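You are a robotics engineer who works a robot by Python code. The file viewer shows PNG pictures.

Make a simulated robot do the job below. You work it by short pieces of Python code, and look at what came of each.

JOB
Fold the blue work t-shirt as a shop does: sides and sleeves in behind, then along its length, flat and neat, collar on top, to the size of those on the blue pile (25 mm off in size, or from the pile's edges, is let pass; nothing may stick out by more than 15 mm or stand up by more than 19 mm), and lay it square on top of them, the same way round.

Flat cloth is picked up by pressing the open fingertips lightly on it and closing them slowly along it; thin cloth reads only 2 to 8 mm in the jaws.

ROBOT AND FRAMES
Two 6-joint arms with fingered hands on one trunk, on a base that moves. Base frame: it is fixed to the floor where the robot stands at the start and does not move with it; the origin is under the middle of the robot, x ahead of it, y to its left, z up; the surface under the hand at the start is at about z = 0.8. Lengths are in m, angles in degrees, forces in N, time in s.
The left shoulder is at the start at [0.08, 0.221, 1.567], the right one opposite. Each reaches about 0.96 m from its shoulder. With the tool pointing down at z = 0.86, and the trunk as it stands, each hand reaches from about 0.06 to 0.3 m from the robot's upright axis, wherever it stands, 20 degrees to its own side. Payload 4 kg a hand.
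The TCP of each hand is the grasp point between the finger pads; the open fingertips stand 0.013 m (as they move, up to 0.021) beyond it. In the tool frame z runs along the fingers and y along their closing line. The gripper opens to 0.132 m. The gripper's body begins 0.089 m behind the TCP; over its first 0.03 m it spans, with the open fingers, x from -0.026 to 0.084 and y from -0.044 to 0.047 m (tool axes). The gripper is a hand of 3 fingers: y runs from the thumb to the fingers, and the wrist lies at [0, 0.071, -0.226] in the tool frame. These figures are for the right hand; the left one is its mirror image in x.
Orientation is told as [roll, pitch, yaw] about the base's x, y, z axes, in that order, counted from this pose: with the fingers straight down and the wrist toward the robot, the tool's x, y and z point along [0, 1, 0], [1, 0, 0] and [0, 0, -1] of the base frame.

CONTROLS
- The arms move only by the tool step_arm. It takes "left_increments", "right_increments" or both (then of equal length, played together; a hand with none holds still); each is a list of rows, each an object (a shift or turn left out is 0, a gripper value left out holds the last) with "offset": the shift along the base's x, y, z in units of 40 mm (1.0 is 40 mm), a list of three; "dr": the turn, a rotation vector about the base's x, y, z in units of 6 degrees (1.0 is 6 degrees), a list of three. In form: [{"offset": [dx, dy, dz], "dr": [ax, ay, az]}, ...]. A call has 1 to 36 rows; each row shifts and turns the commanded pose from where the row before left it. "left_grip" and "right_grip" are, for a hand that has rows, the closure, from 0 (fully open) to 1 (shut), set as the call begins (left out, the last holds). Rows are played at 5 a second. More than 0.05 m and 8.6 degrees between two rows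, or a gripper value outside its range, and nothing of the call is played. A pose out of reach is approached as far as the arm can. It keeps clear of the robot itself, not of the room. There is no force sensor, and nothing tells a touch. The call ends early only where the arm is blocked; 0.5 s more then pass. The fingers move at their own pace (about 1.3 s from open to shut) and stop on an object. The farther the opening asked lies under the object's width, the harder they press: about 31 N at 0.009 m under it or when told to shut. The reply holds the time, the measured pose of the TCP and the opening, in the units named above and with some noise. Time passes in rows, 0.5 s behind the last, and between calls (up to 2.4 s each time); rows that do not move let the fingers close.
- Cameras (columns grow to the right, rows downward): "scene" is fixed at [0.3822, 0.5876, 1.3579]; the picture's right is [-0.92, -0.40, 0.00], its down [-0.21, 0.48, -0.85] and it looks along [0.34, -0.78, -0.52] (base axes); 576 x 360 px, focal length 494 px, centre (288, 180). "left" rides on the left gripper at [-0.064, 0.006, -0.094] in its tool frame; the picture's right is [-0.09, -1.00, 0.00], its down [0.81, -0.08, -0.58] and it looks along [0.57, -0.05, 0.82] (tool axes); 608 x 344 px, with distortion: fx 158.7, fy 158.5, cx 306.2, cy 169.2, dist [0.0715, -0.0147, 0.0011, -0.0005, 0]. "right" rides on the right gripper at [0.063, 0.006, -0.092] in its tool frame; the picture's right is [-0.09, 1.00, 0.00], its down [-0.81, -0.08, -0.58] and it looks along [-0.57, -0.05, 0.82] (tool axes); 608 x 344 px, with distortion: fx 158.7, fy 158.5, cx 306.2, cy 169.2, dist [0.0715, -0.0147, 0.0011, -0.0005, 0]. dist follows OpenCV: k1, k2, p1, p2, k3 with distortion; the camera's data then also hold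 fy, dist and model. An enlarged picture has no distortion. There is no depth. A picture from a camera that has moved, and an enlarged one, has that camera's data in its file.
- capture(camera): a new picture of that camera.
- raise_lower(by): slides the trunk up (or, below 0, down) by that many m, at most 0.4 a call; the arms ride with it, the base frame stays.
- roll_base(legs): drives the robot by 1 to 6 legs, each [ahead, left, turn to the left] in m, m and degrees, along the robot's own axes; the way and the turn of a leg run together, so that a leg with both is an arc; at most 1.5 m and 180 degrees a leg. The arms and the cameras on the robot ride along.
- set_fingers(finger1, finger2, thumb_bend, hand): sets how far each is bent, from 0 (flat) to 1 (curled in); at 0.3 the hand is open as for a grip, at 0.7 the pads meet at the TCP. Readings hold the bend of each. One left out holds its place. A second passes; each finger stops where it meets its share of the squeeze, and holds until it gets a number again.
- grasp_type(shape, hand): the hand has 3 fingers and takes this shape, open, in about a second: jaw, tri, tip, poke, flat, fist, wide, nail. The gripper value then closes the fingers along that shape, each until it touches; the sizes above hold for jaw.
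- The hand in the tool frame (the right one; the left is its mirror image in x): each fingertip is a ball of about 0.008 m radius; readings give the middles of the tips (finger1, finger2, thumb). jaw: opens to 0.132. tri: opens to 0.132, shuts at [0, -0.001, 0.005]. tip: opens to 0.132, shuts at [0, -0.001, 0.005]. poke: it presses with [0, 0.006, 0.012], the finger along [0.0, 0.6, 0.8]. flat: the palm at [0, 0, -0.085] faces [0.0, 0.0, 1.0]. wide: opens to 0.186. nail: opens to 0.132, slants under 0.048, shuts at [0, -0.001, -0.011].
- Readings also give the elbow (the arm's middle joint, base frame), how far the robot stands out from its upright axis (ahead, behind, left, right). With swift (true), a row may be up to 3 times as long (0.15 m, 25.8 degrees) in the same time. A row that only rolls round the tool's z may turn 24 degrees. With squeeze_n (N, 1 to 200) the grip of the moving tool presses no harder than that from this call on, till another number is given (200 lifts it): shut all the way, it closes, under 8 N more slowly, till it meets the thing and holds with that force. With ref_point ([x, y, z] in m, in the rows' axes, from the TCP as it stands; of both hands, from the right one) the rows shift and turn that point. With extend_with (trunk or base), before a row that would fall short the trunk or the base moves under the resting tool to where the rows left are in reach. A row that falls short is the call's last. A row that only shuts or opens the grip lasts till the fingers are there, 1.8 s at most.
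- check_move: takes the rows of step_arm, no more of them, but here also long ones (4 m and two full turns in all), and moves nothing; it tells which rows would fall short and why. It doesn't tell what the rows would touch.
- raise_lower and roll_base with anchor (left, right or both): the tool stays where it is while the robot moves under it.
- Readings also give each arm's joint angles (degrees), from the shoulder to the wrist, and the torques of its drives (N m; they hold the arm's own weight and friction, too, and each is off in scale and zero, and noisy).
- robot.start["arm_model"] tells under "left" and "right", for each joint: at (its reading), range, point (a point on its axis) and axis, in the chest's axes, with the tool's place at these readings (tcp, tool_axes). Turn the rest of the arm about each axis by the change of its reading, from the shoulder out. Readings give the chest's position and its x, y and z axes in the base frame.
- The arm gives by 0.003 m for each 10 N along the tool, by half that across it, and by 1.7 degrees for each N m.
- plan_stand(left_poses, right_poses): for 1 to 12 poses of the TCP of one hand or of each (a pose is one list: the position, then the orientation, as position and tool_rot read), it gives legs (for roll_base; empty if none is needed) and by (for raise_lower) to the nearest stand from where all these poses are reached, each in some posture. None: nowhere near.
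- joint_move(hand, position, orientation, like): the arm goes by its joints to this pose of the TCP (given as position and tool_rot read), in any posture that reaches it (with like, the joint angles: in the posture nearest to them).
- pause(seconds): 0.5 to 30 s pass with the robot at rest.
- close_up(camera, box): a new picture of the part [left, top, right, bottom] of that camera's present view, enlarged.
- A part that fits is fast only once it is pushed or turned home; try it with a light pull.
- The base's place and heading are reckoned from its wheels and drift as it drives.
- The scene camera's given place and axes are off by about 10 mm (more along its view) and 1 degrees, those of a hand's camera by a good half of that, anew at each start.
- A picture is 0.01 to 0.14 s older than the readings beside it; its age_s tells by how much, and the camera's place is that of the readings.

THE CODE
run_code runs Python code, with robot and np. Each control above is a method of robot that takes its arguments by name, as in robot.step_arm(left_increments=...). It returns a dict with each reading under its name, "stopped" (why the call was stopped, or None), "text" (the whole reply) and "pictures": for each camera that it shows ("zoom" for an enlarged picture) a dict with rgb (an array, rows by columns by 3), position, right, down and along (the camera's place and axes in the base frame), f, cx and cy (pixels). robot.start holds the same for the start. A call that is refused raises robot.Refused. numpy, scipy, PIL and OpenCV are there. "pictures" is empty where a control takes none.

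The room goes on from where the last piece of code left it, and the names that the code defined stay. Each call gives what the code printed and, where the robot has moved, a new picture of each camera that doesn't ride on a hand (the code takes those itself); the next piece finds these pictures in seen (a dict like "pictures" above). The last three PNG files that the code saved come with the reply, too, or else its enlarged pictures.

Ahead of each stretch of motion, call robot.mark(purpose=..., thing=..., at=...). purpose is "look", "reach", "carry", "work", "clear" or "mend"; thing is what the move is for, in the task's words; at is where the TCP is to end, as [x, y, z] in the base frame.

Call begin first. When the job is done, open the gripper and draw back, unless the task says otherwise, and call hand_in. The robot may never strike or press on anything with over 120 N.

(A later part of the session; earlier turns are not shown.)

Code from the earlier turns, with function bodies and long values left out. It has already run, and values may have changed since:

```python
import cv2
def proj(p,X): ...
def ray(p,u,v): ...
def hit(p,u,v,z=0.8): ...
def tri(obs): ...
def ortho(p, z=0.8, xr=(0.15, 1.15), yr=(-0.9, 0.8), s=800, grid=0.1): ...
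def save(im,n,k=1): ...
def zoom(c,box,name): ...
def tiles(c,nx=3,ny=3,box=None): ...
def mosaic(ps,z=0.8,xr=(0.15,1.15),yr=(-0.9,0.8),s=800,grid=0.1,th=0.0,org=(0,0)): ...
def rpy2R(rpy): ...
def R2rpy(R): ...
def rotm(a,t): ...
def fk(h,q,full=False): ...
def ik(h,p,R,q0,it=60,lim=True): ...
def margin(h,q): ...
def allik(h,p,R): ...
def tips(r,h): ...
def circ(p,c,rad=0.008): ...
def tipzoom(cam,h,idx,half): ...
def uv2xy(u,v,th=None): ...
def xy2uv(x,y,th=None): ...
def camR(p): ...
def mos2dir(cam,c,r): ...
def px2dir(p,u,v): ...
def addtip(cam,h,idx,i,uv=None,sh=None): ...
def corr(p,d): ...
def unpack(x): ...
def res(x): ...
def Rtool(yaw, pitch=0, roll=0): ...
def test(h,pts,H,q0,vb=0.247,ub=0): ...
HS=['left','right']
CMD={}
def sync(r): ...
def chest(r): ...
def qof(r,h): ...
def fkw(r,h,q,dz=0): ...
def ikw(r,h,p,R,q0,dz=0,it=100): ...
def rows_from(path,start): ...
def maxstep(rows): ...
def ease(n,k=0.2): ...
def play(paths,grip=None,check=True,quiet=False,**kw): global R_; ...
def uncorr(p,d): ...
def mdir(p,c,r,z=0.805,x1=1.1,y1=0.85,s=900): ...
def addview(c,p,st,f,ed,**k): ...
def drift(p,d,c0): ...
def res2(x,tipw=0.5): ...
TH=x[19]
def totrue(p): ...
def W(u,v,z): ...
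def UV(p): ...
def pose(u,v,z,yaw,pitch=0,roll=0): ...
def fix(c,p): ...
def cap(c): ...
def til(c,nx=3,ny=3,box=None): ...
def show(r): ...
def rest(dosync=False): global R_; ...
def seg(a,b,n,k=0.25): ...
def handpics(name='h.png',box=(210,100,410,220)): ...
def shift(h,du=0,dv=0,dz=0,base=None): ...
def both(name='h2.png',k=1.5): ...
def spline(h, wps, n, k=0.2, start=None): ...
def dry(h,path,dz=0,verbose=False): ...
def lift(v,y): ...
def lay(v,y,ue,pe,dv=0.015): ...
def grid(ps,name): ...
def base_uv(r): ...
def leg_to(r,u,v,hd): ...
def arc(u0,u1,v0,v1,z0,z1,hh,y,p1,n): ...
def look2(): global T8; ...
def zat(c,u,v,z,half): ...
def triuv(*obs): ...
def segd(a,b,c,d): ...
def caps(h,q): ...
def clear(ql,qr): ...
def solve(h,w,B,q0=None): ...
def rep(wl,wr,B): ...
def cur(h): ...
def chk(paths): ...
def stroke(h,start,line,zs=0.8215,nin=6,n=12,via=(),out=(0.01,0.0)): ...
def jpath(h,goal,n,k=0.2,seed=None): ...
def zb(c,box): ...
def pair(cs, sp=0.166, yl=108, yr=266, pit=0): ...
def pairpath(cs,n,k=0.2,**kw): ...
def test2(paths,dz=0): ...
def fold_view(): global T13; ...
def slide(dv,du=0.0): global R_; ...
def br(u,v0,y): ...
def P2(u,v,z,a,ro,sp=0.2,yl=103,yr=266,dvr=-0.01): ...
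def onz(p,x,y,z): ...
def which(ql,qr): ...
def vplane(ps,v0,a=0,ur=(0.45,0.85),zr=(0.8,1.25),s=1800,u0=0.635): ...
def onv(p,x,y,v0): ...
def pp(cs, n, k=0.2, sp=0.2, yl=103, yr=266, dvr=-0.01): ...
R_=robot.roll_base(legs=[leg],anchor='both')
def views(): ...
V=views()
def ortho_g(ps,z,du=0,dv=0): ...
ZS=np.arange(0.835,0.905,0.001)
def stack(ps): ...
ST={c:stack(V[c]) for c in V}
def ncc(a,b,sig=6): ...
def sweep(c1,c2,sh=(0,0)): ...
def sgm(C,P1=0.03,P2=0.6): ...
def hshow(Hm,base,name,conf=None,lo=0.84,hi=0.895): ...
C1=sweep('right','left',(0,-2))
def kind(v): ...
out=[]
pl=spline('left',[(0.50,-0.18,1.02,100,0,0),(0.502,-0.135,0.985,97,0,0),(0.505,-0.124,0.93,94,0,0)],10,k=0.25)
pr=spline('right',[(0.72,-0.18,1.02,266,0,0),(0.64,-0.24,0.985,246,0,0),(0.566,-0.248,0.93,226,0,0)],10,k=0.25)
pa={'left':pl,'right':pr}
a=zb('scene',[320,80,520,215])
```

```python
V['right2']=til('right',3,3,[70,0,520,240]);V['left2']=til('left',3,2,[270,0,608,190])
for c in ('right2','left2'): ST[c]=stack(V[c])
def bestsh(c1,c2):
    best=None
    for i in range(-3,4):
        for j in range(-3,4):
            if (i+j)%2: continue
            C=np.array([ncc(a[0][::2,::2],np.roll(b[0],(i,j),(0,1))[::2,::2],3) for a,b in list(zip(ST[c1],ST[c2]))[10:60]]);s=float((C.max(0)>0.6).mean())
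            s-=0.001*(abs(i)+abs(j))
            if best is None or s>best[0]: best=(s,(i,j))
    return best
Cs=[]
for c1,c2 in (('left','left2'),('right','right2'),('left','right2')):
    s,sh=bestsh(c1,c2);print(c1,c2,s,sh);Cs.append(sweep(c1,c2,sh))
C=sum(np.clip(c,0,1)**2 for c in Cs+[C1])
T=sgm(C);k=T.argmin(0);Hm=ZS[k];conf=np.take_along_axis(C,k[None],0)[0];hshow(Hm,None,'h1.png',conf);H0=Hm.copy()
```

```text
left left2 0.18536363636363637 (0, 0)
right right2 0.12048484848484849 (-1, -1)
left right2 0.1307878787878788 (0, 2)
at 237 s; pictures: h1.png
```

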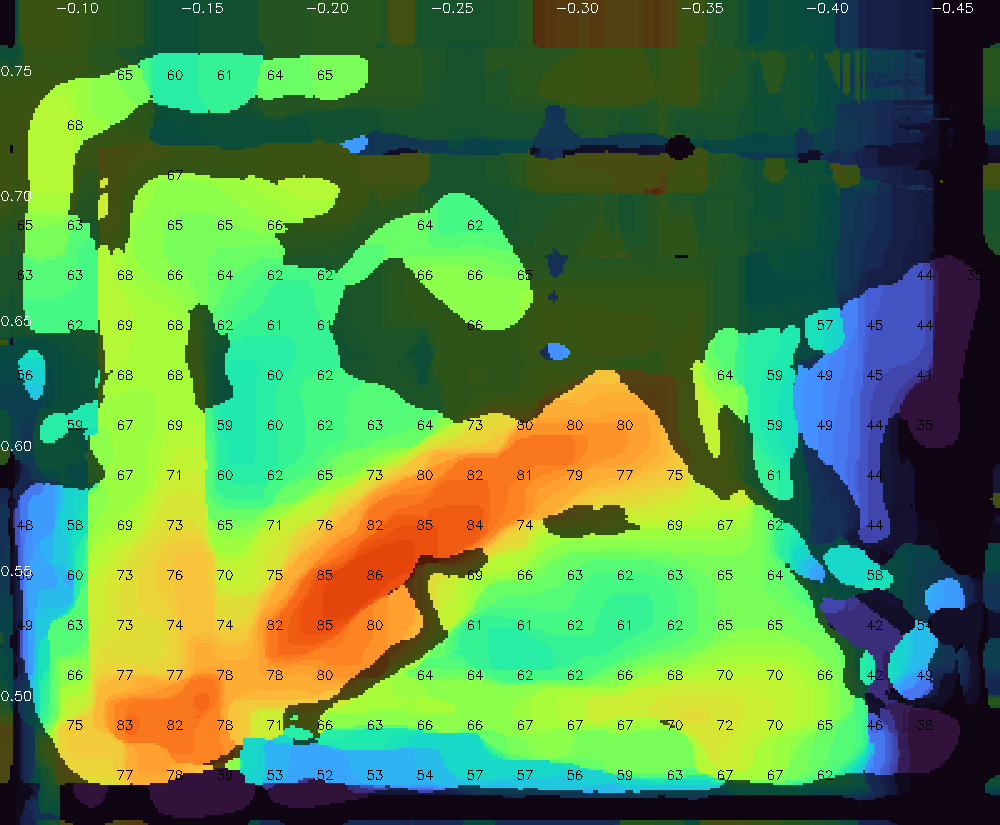

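```python
robot.mark(purpose='work',thing='blue work t-shirt',at=[float(x) for x in W(0.566,-0.247,0.858)])
zs=[0.922,0.908,0.894,0.882,0.872,0.865,0.860,0.858,0.858]
pa={'left':[pose(0.503,-0.124,z,94) for z in zs],'right':[pose(0.566,-0.247,z,226) for z in zs]}
play(pa)
ps=both('h2.png',2)
a=zb('scene',[320,80,520,215]);save(a['rgb'],'a.png',2)
for h in HS: print(np.round([UV(t) for t in tips(R_,h)],4))
```

```text
t 239.3 stopped None base [0.0544, -0.2099, 4.5] chest [0.0553, -0.2099, 1.5855]
left uvz [0.5023, -0.1223, 0.8613] cmd [0.503, -0.124, 0.858] rot [-0.3, 0.0, 77.1] w 0.0 bend [0.74, 0.73, 0.75] q [-37.4, 7.1, 0.0, 66.8, 41.8, -64.8, 94.4] tq [0.18, 13.06, -0.18, 3.39, 0.22, 0.29, -0.36]
right uvz [0.5656, -0.2453, 0.8616] cmd [0.566, -0.247, 0.858] rot [0.4, -0.1, -151.0] w 0.0 bend [0.73, 0.72, 0.71] q [8.1, -16.3, 0.0, 90.9, 29.9, -43.2, 131.0] tq [-1.66, -1.02, -1.92, 2.19, 0.12, 0.59, 0.09]
[[ 0.515 -0.123  0.858]
 [ 0.49  -0.121  0.858]
 [ 0.502 -0.123  0.86 ]]
[[ 0.573 -0.255  0.858]
 [ 0.555 -0.239  0.858]
 [ 0.565 -0.245  0.861]]
at 239 s; pictures: scene, h2.png, a.png
```

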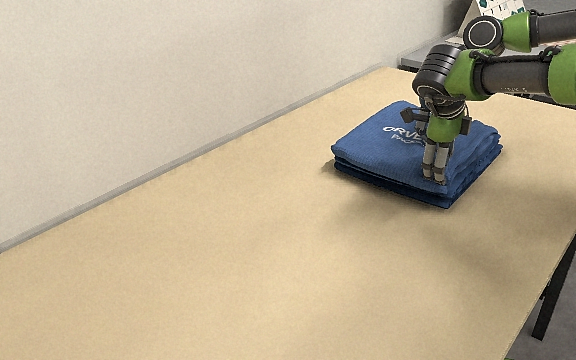

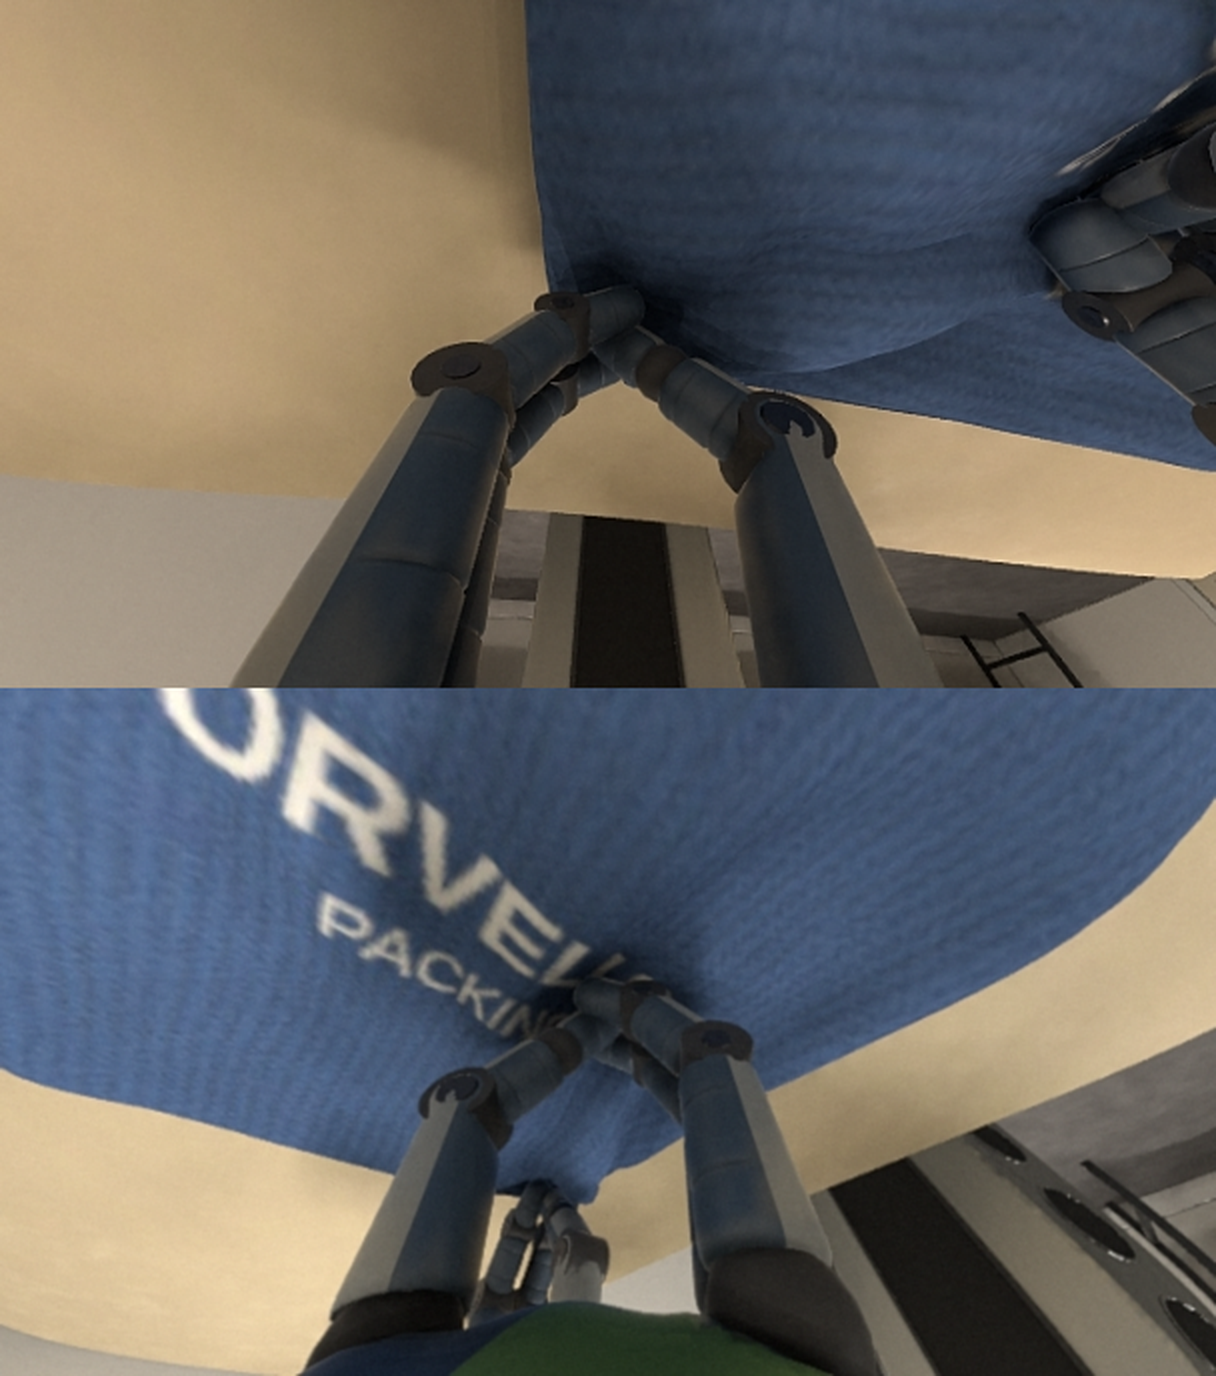

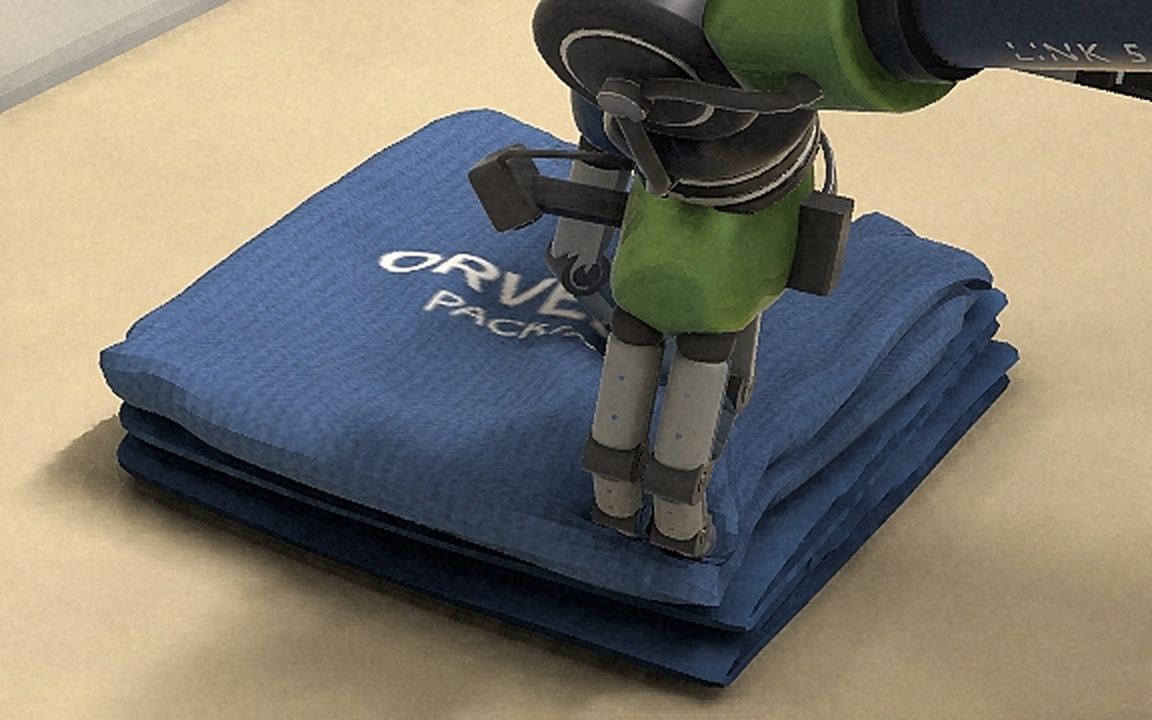

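```python
zs=[0.855,0.854,0.854,0.854,0.858,0.866,0.878,0.895,0.915,0.93]
pa={'left':[pose(0.503,-0.124,z,94) for z in zs],'right':[pose(0.566,-0.247,z,226) for z in zs]}
play(pa)
ps=both('h2.png',2)
a=zb('scene',[320,80,520,215]);save(a['rgb'],'a.png',2)
```

```text
t 242.0 stopped None base [0.0545, -0.2099, 4.5] chest [0.0575, -0.2107, 1.5853]
left uvz [0.502, -0.1224, 0.9296] cmd [0.503, -0.124, 0.93] rot [-0.1, -0.1, 77.1] w 0.0 bend [0.74, 0.73, 0.75] q [-37.5, 3.6, 0.0, 83.1, 38.7, -74.6, 103.3] tq [0.14, 15.37, -0.05, 6.57, 0.56, 0.11, -0.14]
right uvz [0.566, -0.2456, 0.9303] cmd [0.566, -0.247, 0.93] rot [0.3, -0.2, -151.0] w 0.0 bend [0.73, 0.72, 0.71] q [8.2, -19.4, 0.0, 105.3, 25.2, -53.4, 138.1] tq [-1.33, 0.12, -1.94, 4.72, 0.33, 0.52, 0.1]
at 242 s; pictures: scene, h2.png, a.png
```

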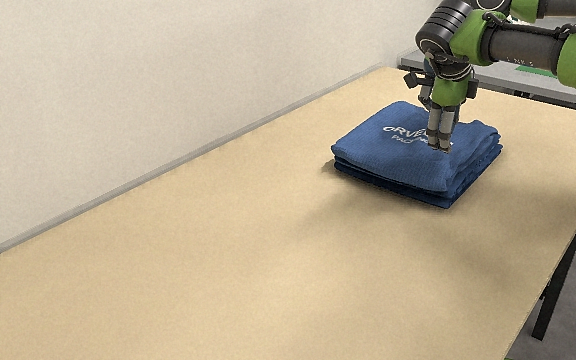

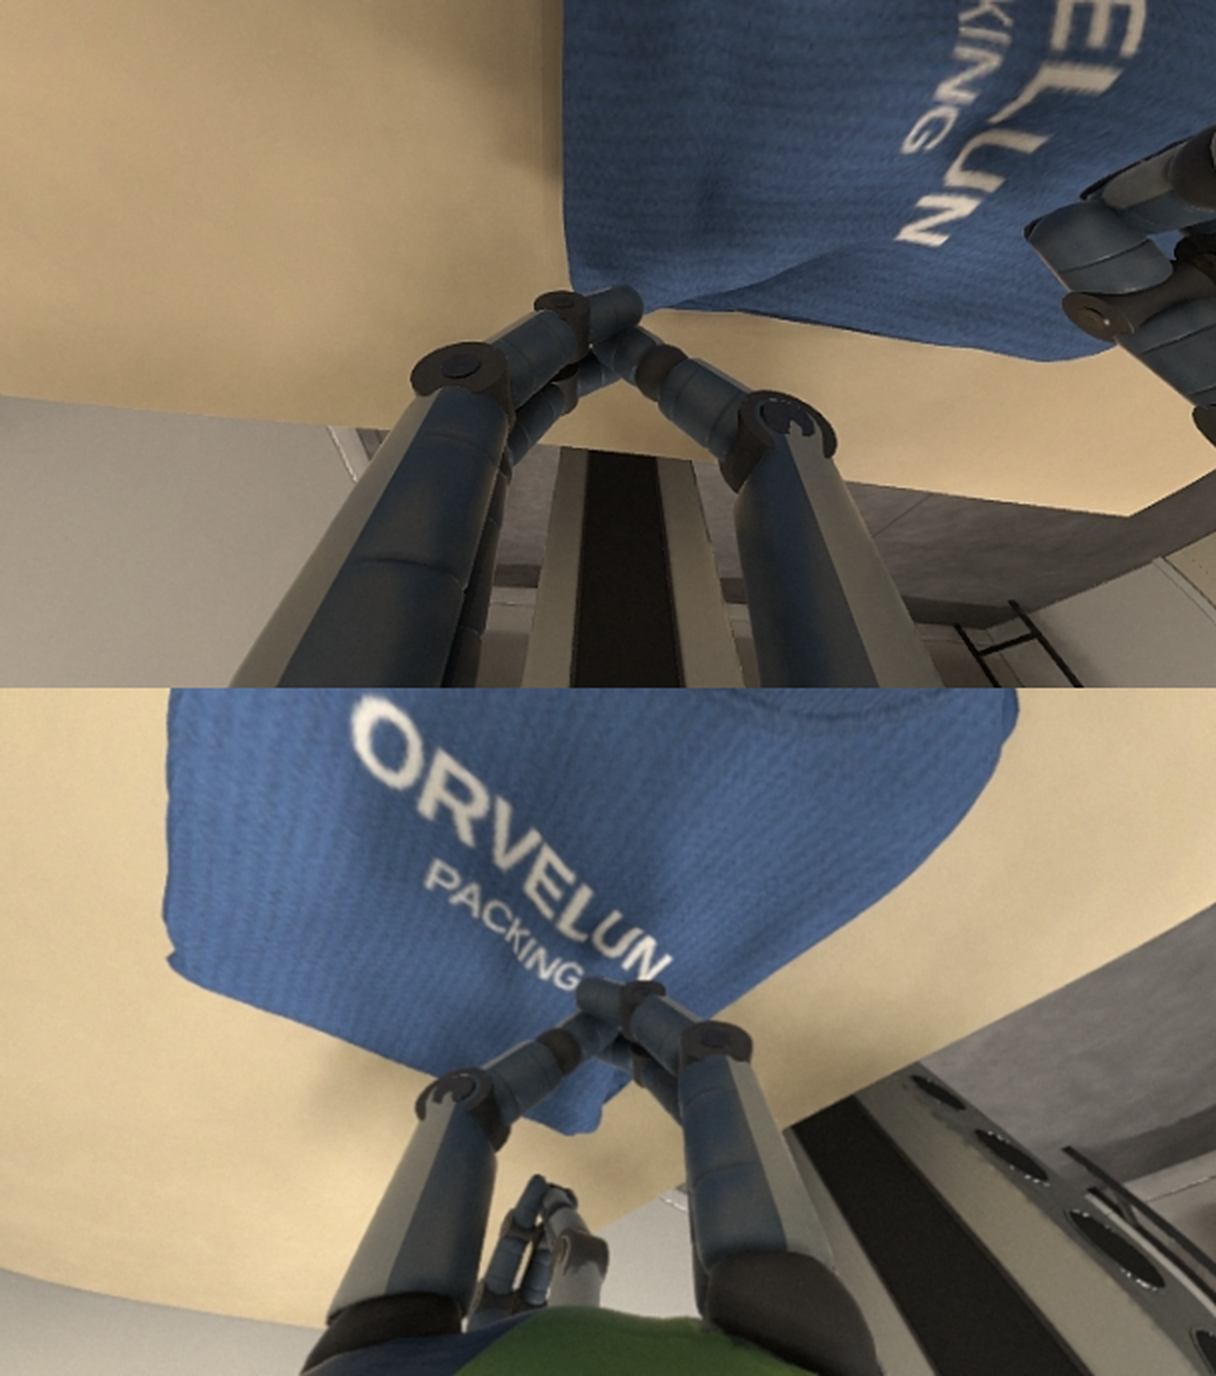

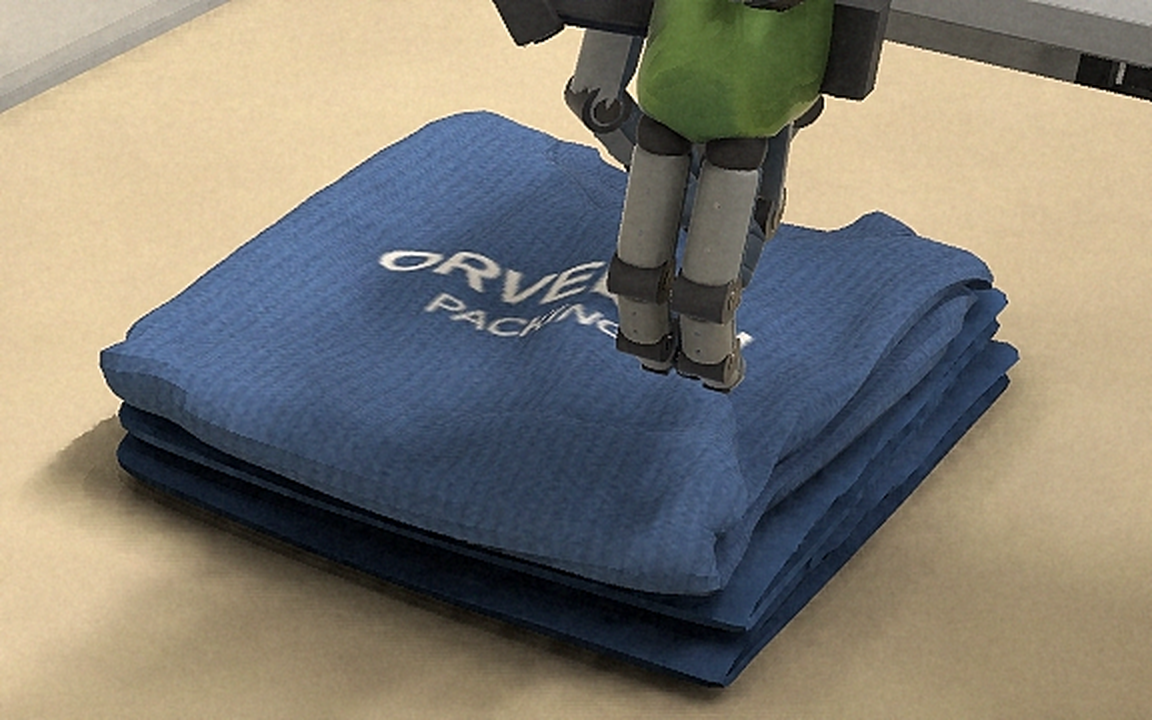

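```python
def hmap(names,pairs,name='h1.png'):
    global Cs
    for c in names: ST[c]=stack(V[c])
    Cs=[]
    for c1,c2 in pairs:
        s,sh=bestsh(c1,c2);print(c1,c2,round(s,3),sh);Cs.append(sweep(c1,c2,sh))
    C=sum(np.clip(c,0,1)**2 for c in Cs)
    T=sgm(C);k=T.argmin(0);Hm=ZS[k];conf=np.take_along_axis(C,k[None],0)[0];hshow(Hm,None,name,conf);return Hm,conf
V['r3']=til('right',3,3,[70,0,520,240]);V['l3']=til('left',3,2,[270,0,608,190])
H1,cf=hmap(['r3','l3'],[('l3','r3')])
```

```text
l3 r3 0.075 (1, 1)
at 242 s; pictures: h1.png
```

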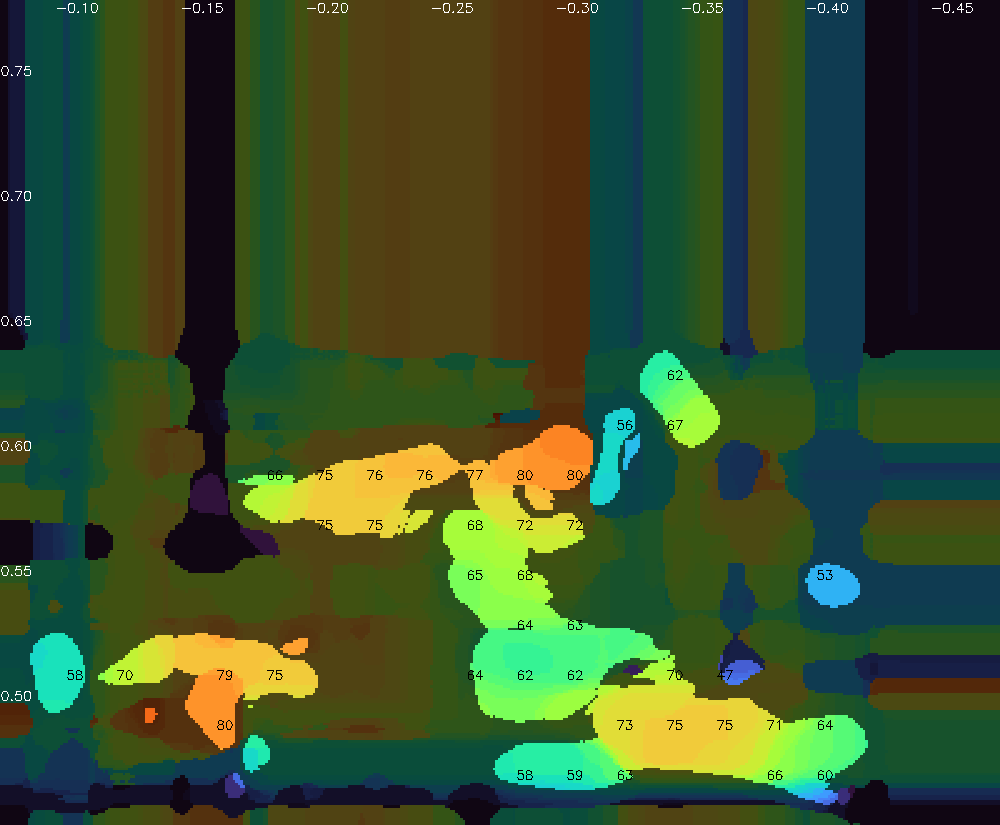

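```python
def pats(spots,zlow=0.855,zup=0.905,last=None):
    # spots: per hand list of (u,v,yaw); hop from the present pose over each spot and press it
    out={}
    for h,ss in spots.items():
        pa=[];cur=CMD[h];nh=[]
        for i,(u,v,y) in enumerate(ss):
            d=max(np.linalg.norm(np.array(s2[i][:2])-(UV(CMD[h2][0])[:2] if i==0 else np.array(s2[i-1][:2]))) for h2,s2 in spots.items())
            n=max(2,int(np.ceil(d/0.03)));top=pose(u,v,zup-0.004,y)
            hop=seg(cur,top,n,k=0)
            if i>0: hop=[(p+[0,0,0.006*np.sin(np.pi*(j+1)/n)],R) for j,(p,R) in enumerate(hop)]
            pa+=hop+[pose(u,v,z,y) for z in (0.882,0.866,zlow+0.002,zlow,zlow,0.864,0.884,zup-0.003)]
            cur=pa[-1]
        if last: pa+=spline(h,[(u,v,zup-0.003,y,0,0)]+list(last[h]),last['n'],k=0.25)
        out[h]=pa
    return out
pa=pats({'left':[(0.503,-0.158,96),(0.536,-0.196,100),(0.549,-0.125,94)],'right':[(0.593,-0.274,232),(0.606,-0.310,245),(0.498,-0.352,200)]})
print(len(pa['left']));test2(pa);chk(pa)
```

```text
32
left min [-45.   6.  51.  38. -71.  90.] max [-36.  18.  78.  44. -52. 110.] end [-36.  13.  66.  41. -70.  97.] step 6.4 (np.float64(0.026), np.float64(2.0))
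right min [ 13. -31.  82.  26. -71.  96.] max [ 29.  -8. 107.  41. -36. 139.] end [ 29. -31. 107.  26. -43. 139.] step 10.7 (np.float64(0.0293), np.float64(11.25))
clear 0.034
right hand would fall short: row 23, 24, 25, 26, 27, 28, 29, 30, 31, 32 (row 23: the arm would meet the robot's body; short by 0.008 m and 3.0 degrees; no clear posture reaches the last pose from here; it does with the base 0.071 m ahead and 0.071 to the left; it does with the tool turned by [-15.0, -1.0, 0.0] degrees about the base axes; with extend_with the robot looks for a place from which the rows are in reach)
at 242 s; pictures: scene
```

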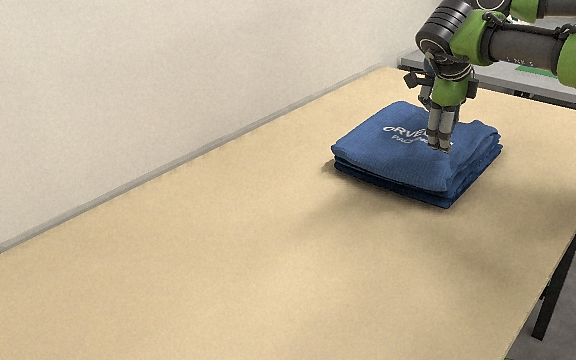

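```python
pa=pats({'left':[(0.503,-0.158,96),(0.536,-0.196,100)],'right':[(0.593,-0.274,232),(0.606,-0.310,245)]})
pa['left']+=spline('left',[(0.536,-0.196,0.902,100,0,0),(0.54,-0.17,0.935,97,0,0),(0.549,-0.125,0.95,94,0,0)],5,k=0.3)
pa['right']+=spline('right',[(0.606,-0.31,0.902,245,0,0),(0.604,-0.30,0.935,245,0,0),(0.60,-0.28,0.96,245,0,0)],5,k=0.3)
test2(pa)
robot.mark(purpose='work',thing='blue work t-shirt',at=[float(x) for x in W(0.606,-0.31,0.855)])
play(pa)
ps=both('h2.png',2)
a=zb('scene',[320,80,520,215]);save(a['rgb'],'a.png',2)
V['r4']=til('right',3,3,[70,0,520,240]);V['l4']=til('left',3,2,[240,0,608,190])
H2,cf=hmap(['r4','l4'],[('l4','r4')])
```

```text
left min [-45.   6.  51.  38. -77.  98.] max [-36.  18.  78.  43. -52. 110.] end [-36.  11.  77.  39. -77. 103.] step 6.4 (np.float64(0.026), np.float64(2.0))
right min [ 13. -16.  82.  30. -75.  96.] max [ 25.  -8. 104.  41. -51. 129.] end [ 20. -12. 104.  36. -75. 113.] step 9.5 (np.float64(0.024), np.float64(6.5))
clear 0.034
t 248.0 stopped None base [0.0545, -0.2099, 4.5] chest [0.058, -0.2111, 1.5853]
left uvz [0.5484, -0.124, 0.95] cmd [0.549, -0.125, 0.95] rot [-0.2, 0.2, 76.9] w 0.0 bend [0.74, 0.73, 0.75] q [-35.9, 10.3, 0.0, 78.2, 38.9, -77.0, 102.9] tq [0.18, 18.11, 0.21, 6.11, 0.52, 0.13, -0.18]
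right uvz [0.5997, -0.2786, 0.9596] cmd [0.6, -0.28, 0.96] rot [0.0, -0.1, -132.1] w 0.0 bend [0.73, 0.72, 0.72] q [19.5, -13.0, 0.0, 105.1, 36.3, -74.6, 112.8] tq [-0.82, 1.06, -1.95, 4.7, 0.69, 0.26, 0.08]
l4 r4 0.186 (1, -1)
at 259 s; pictures: scene, h2.png, a.png, h1.png
```

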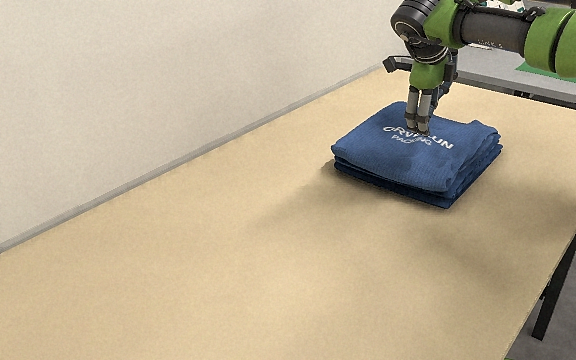

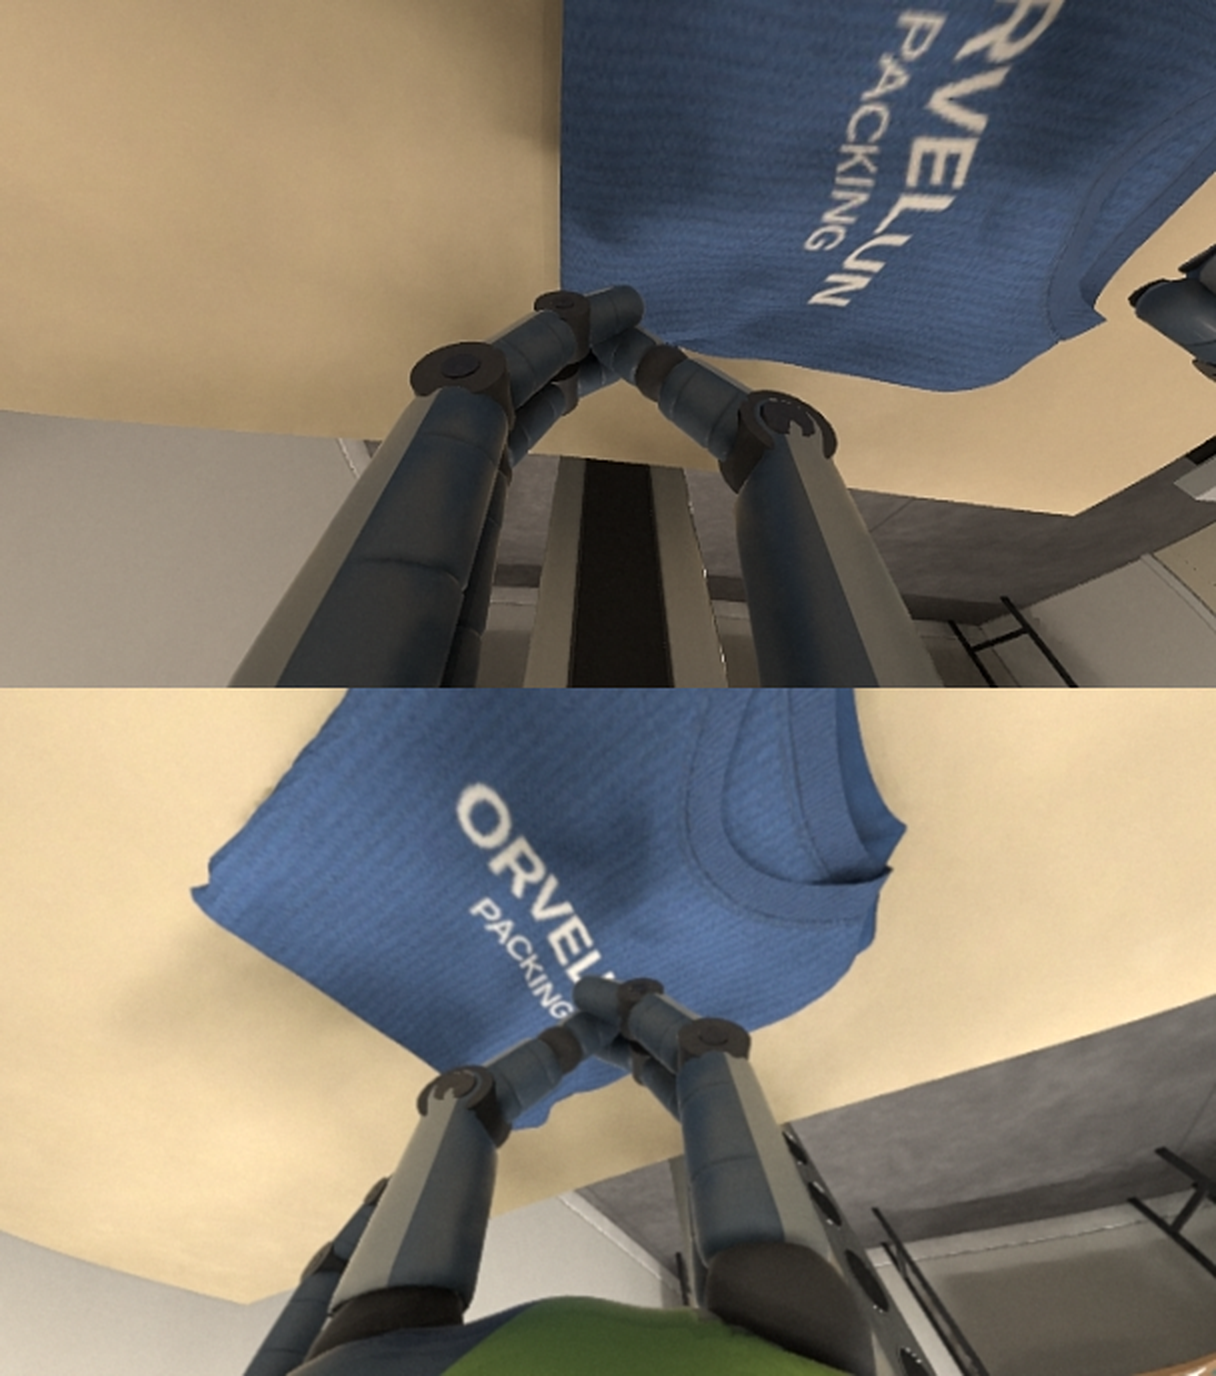

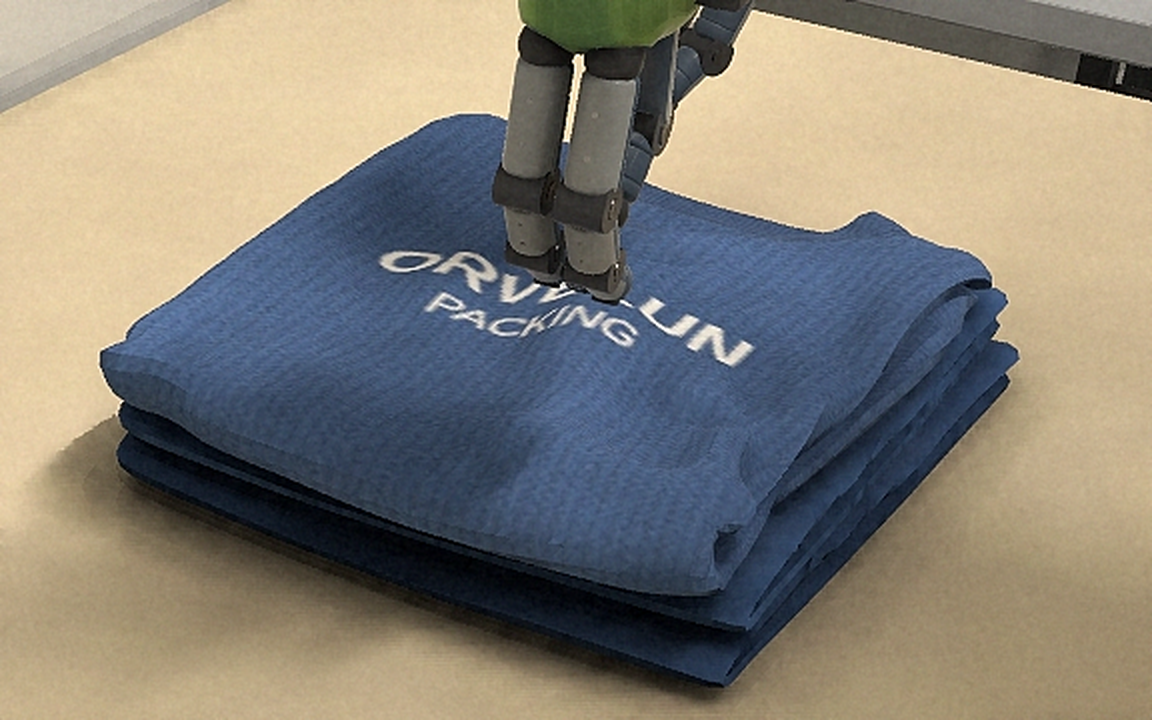

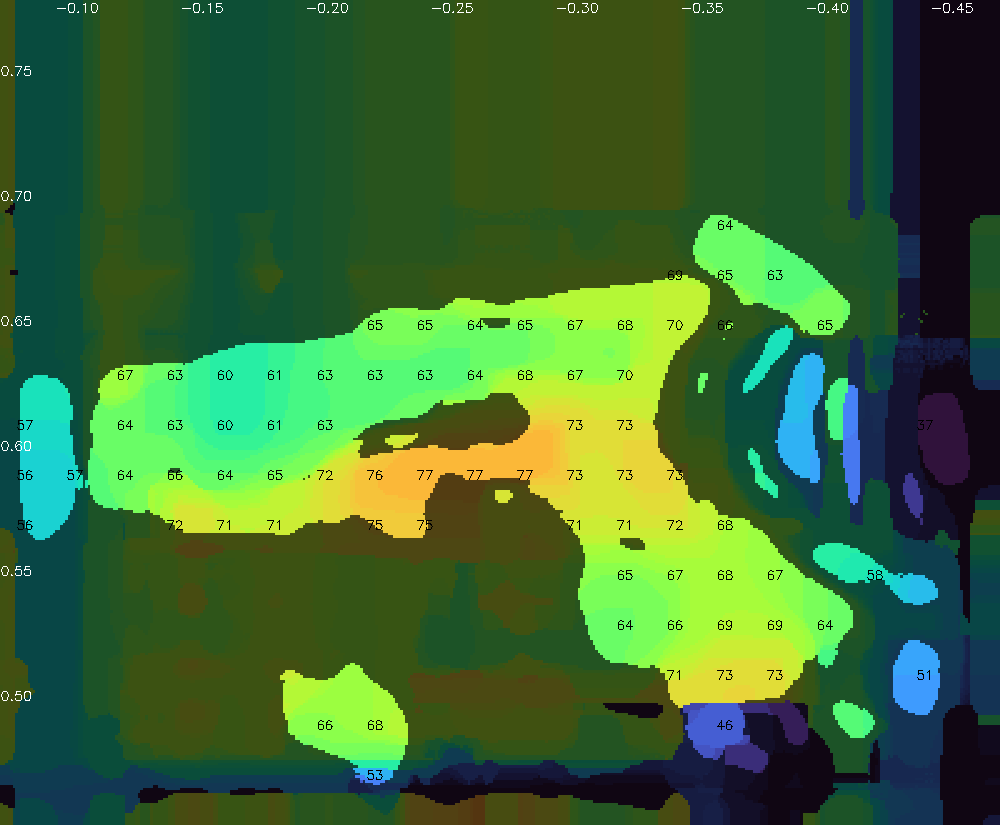

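```python
pa=pats({'left':[(0.553,-0.132,94),(0.497,-0.138,94)],'right':[(0.594,-0.258,255),(0.590,-0.226,262)]})
# third pat, right hand only, while the left rises
cur=pa['right'][-1];top=pose(0.50,-0.358,0.901,280)
hop=[(p+[0,0,0.008*np.sin(np.pi*(j+1)/6)],R) for j,(p,R) in enumerate(seg(cur,top,6,k=0))]
pa['right']+=hop+[pose(0.50,-0.358,z,280) for z in (0.882,0.866,0.857,0.855,0.855,0.864,0.884,0.905)]
pa['left']+=spline('left',[(0.497,-0.138,0.902,94,0,0),(0.51,-0.14,0.95,94,0,0),(0.56,-0.15,1.0,96,0,0)],14,k=0.3)
print(len(pa['left']),len(pa['right']));test2(pa);chk(pa)
```

```text
34 34
left min [-39.   5.  51.  37. -80.  90.] max [-36.  18.  85.  44. -62. 111.] end [-38.  13.  83.  37. -80. 111.] step 7.5 (np.float64(0.0289), np.float64(0.42))
right min [  11.  -18.   81.   35. -100.   59.] max [ 38.  -6. 100.  42. -65. 107.] end [  38.  -18.  100.   36. -100.   64.] step 7.2 (np.float64(0.0316), np.float64(5.0))
clear 0.026
every row is in reach
at 261 s; pictures: scene
```

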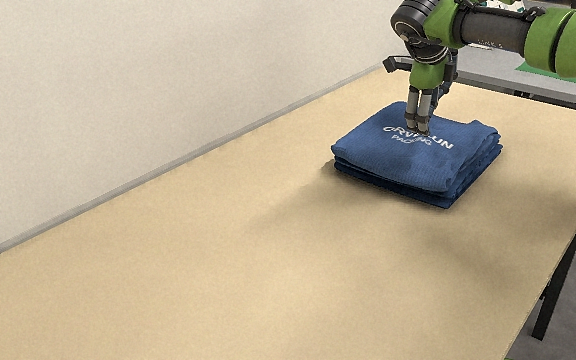

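```python
pa=pats({'left':[(0.553,-0.132,94),(0.497,-0.138,94)],'right':[(0.594,-0.258,255),(0.590,-0.226,262)]})
cur=pa['right'][-1];top=pose(0.506,-0.356,0.901,280)
hop=[(p+[0,0,0.008*np.sin(np.pi*(j+1)/6)],R) for j,(p,R) in enumerate(seg(cur,top,6,k=0))]
pa['right']+=hop+[pose(0.506,-0.356,z,280) for z in (0.882,0.866,0.857,0.855,0.855,0.864,0.884,0.905,0.925,0.935)]
pa['left']+=spline('left',[(0.497,-0.138,0.902,94,0,0),(0.51,-0.14,0.95,94,0,0),(0.56,-0.15,1.0,96,0,0)],16,k=0.3)
robot.mark(purpose='work',thing='blue work t-shirt',at=[float(x) for x in W(0.506,-0.356,0.855)])
play(pa)
ps=both('h2.png',2)
a=zb('scene',[320,80,520,215]);save(a['rgb'],'a.png',2)
V['r5']=til('right',3,2,[0,0,480,220]);V['l5']=til('left',3,2,[240,0,560,200])
```

```text
t 269.6 stopped None base [0.0545, -0.2099, 4.5] chest [0.0577, -0.2111, 1.5853]
left uvz [0.5591, -0.1487, 1.0001] cmd [0.56, -0.15, 1.0] rot [0.3, 0.0, 78.8] w 0.0 bend [0.74, 0.73, 0.75] q [-38.6, 12.4, 0.0, 83.7, 37.0, -80.6, 111.8] tq [0.2, 18.79, -0.1, 6.63, 0.6, 0.29, -0.27]
right uvz [0.5055, -0.3545, 0.9351] cmd [0.506, -0.356, 0.935] rot [0.1, 0.0, -97.2] w 0.0 bend [0.73, 0.73, 0.72] q [37.8, -19.0, 0.0, 105.8, 36.5, -103.7, 67.4] tq [-0.96, -0.67, -1.93, 4.37, 0.65, -0.25, 0.12]
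at 279 s; pictures: scene, h2.png, a.png
```

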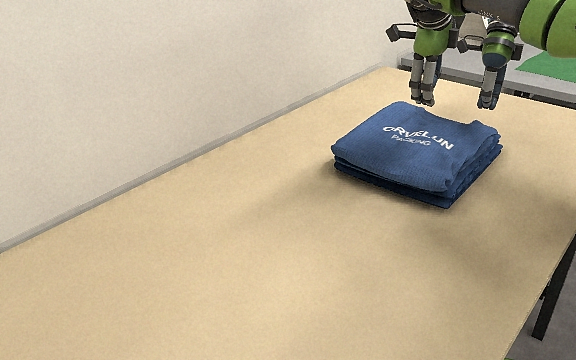

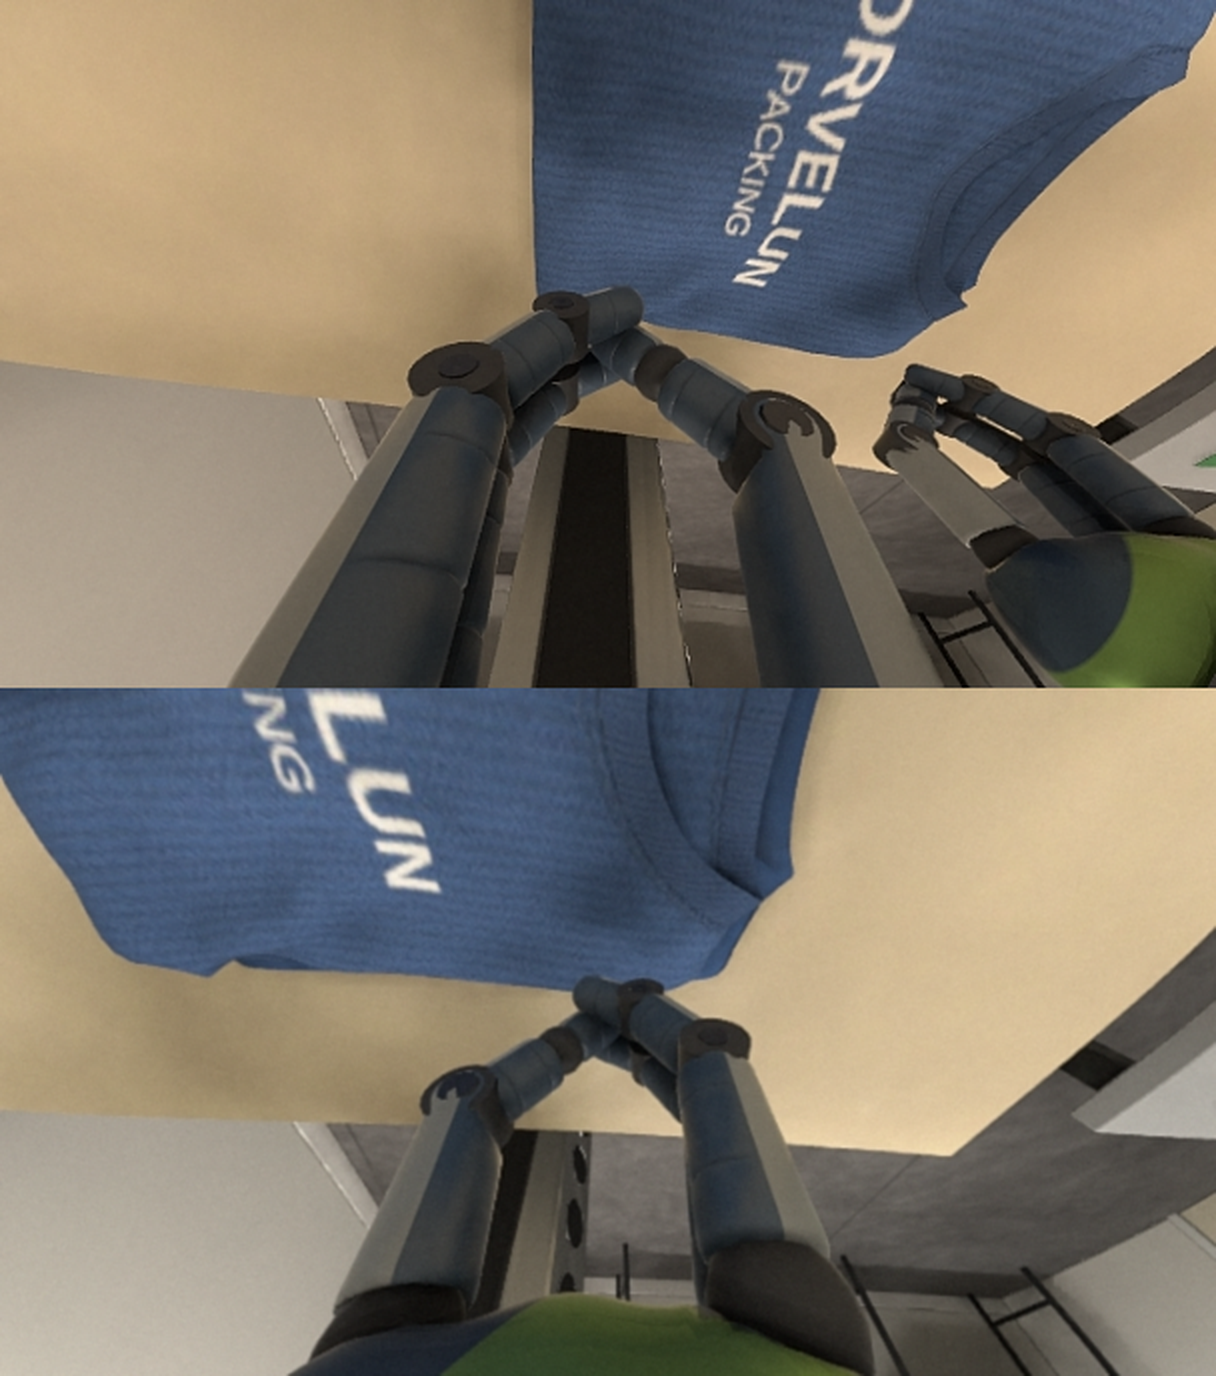

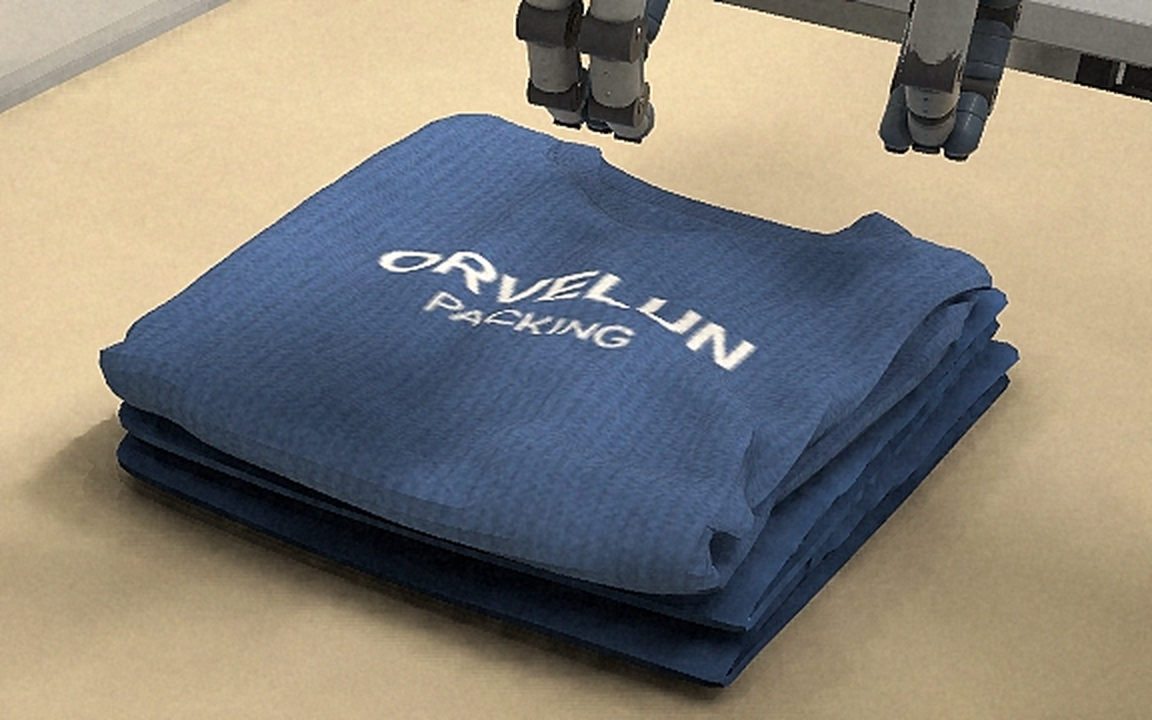

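```python
H3,cf=hmap(['r5','l5'],[('l5','r5')])
a=zb('scene',[425,135,480,200]);a['rgb']=np.clip(a['rgb']*1.7,0,255).astype(np.uint8);save(a['rgb'],'a.png',2)
```

```text
l5 r5 0.196 (0, 0)
at 281 s; pictures: h1.png, a.png
```

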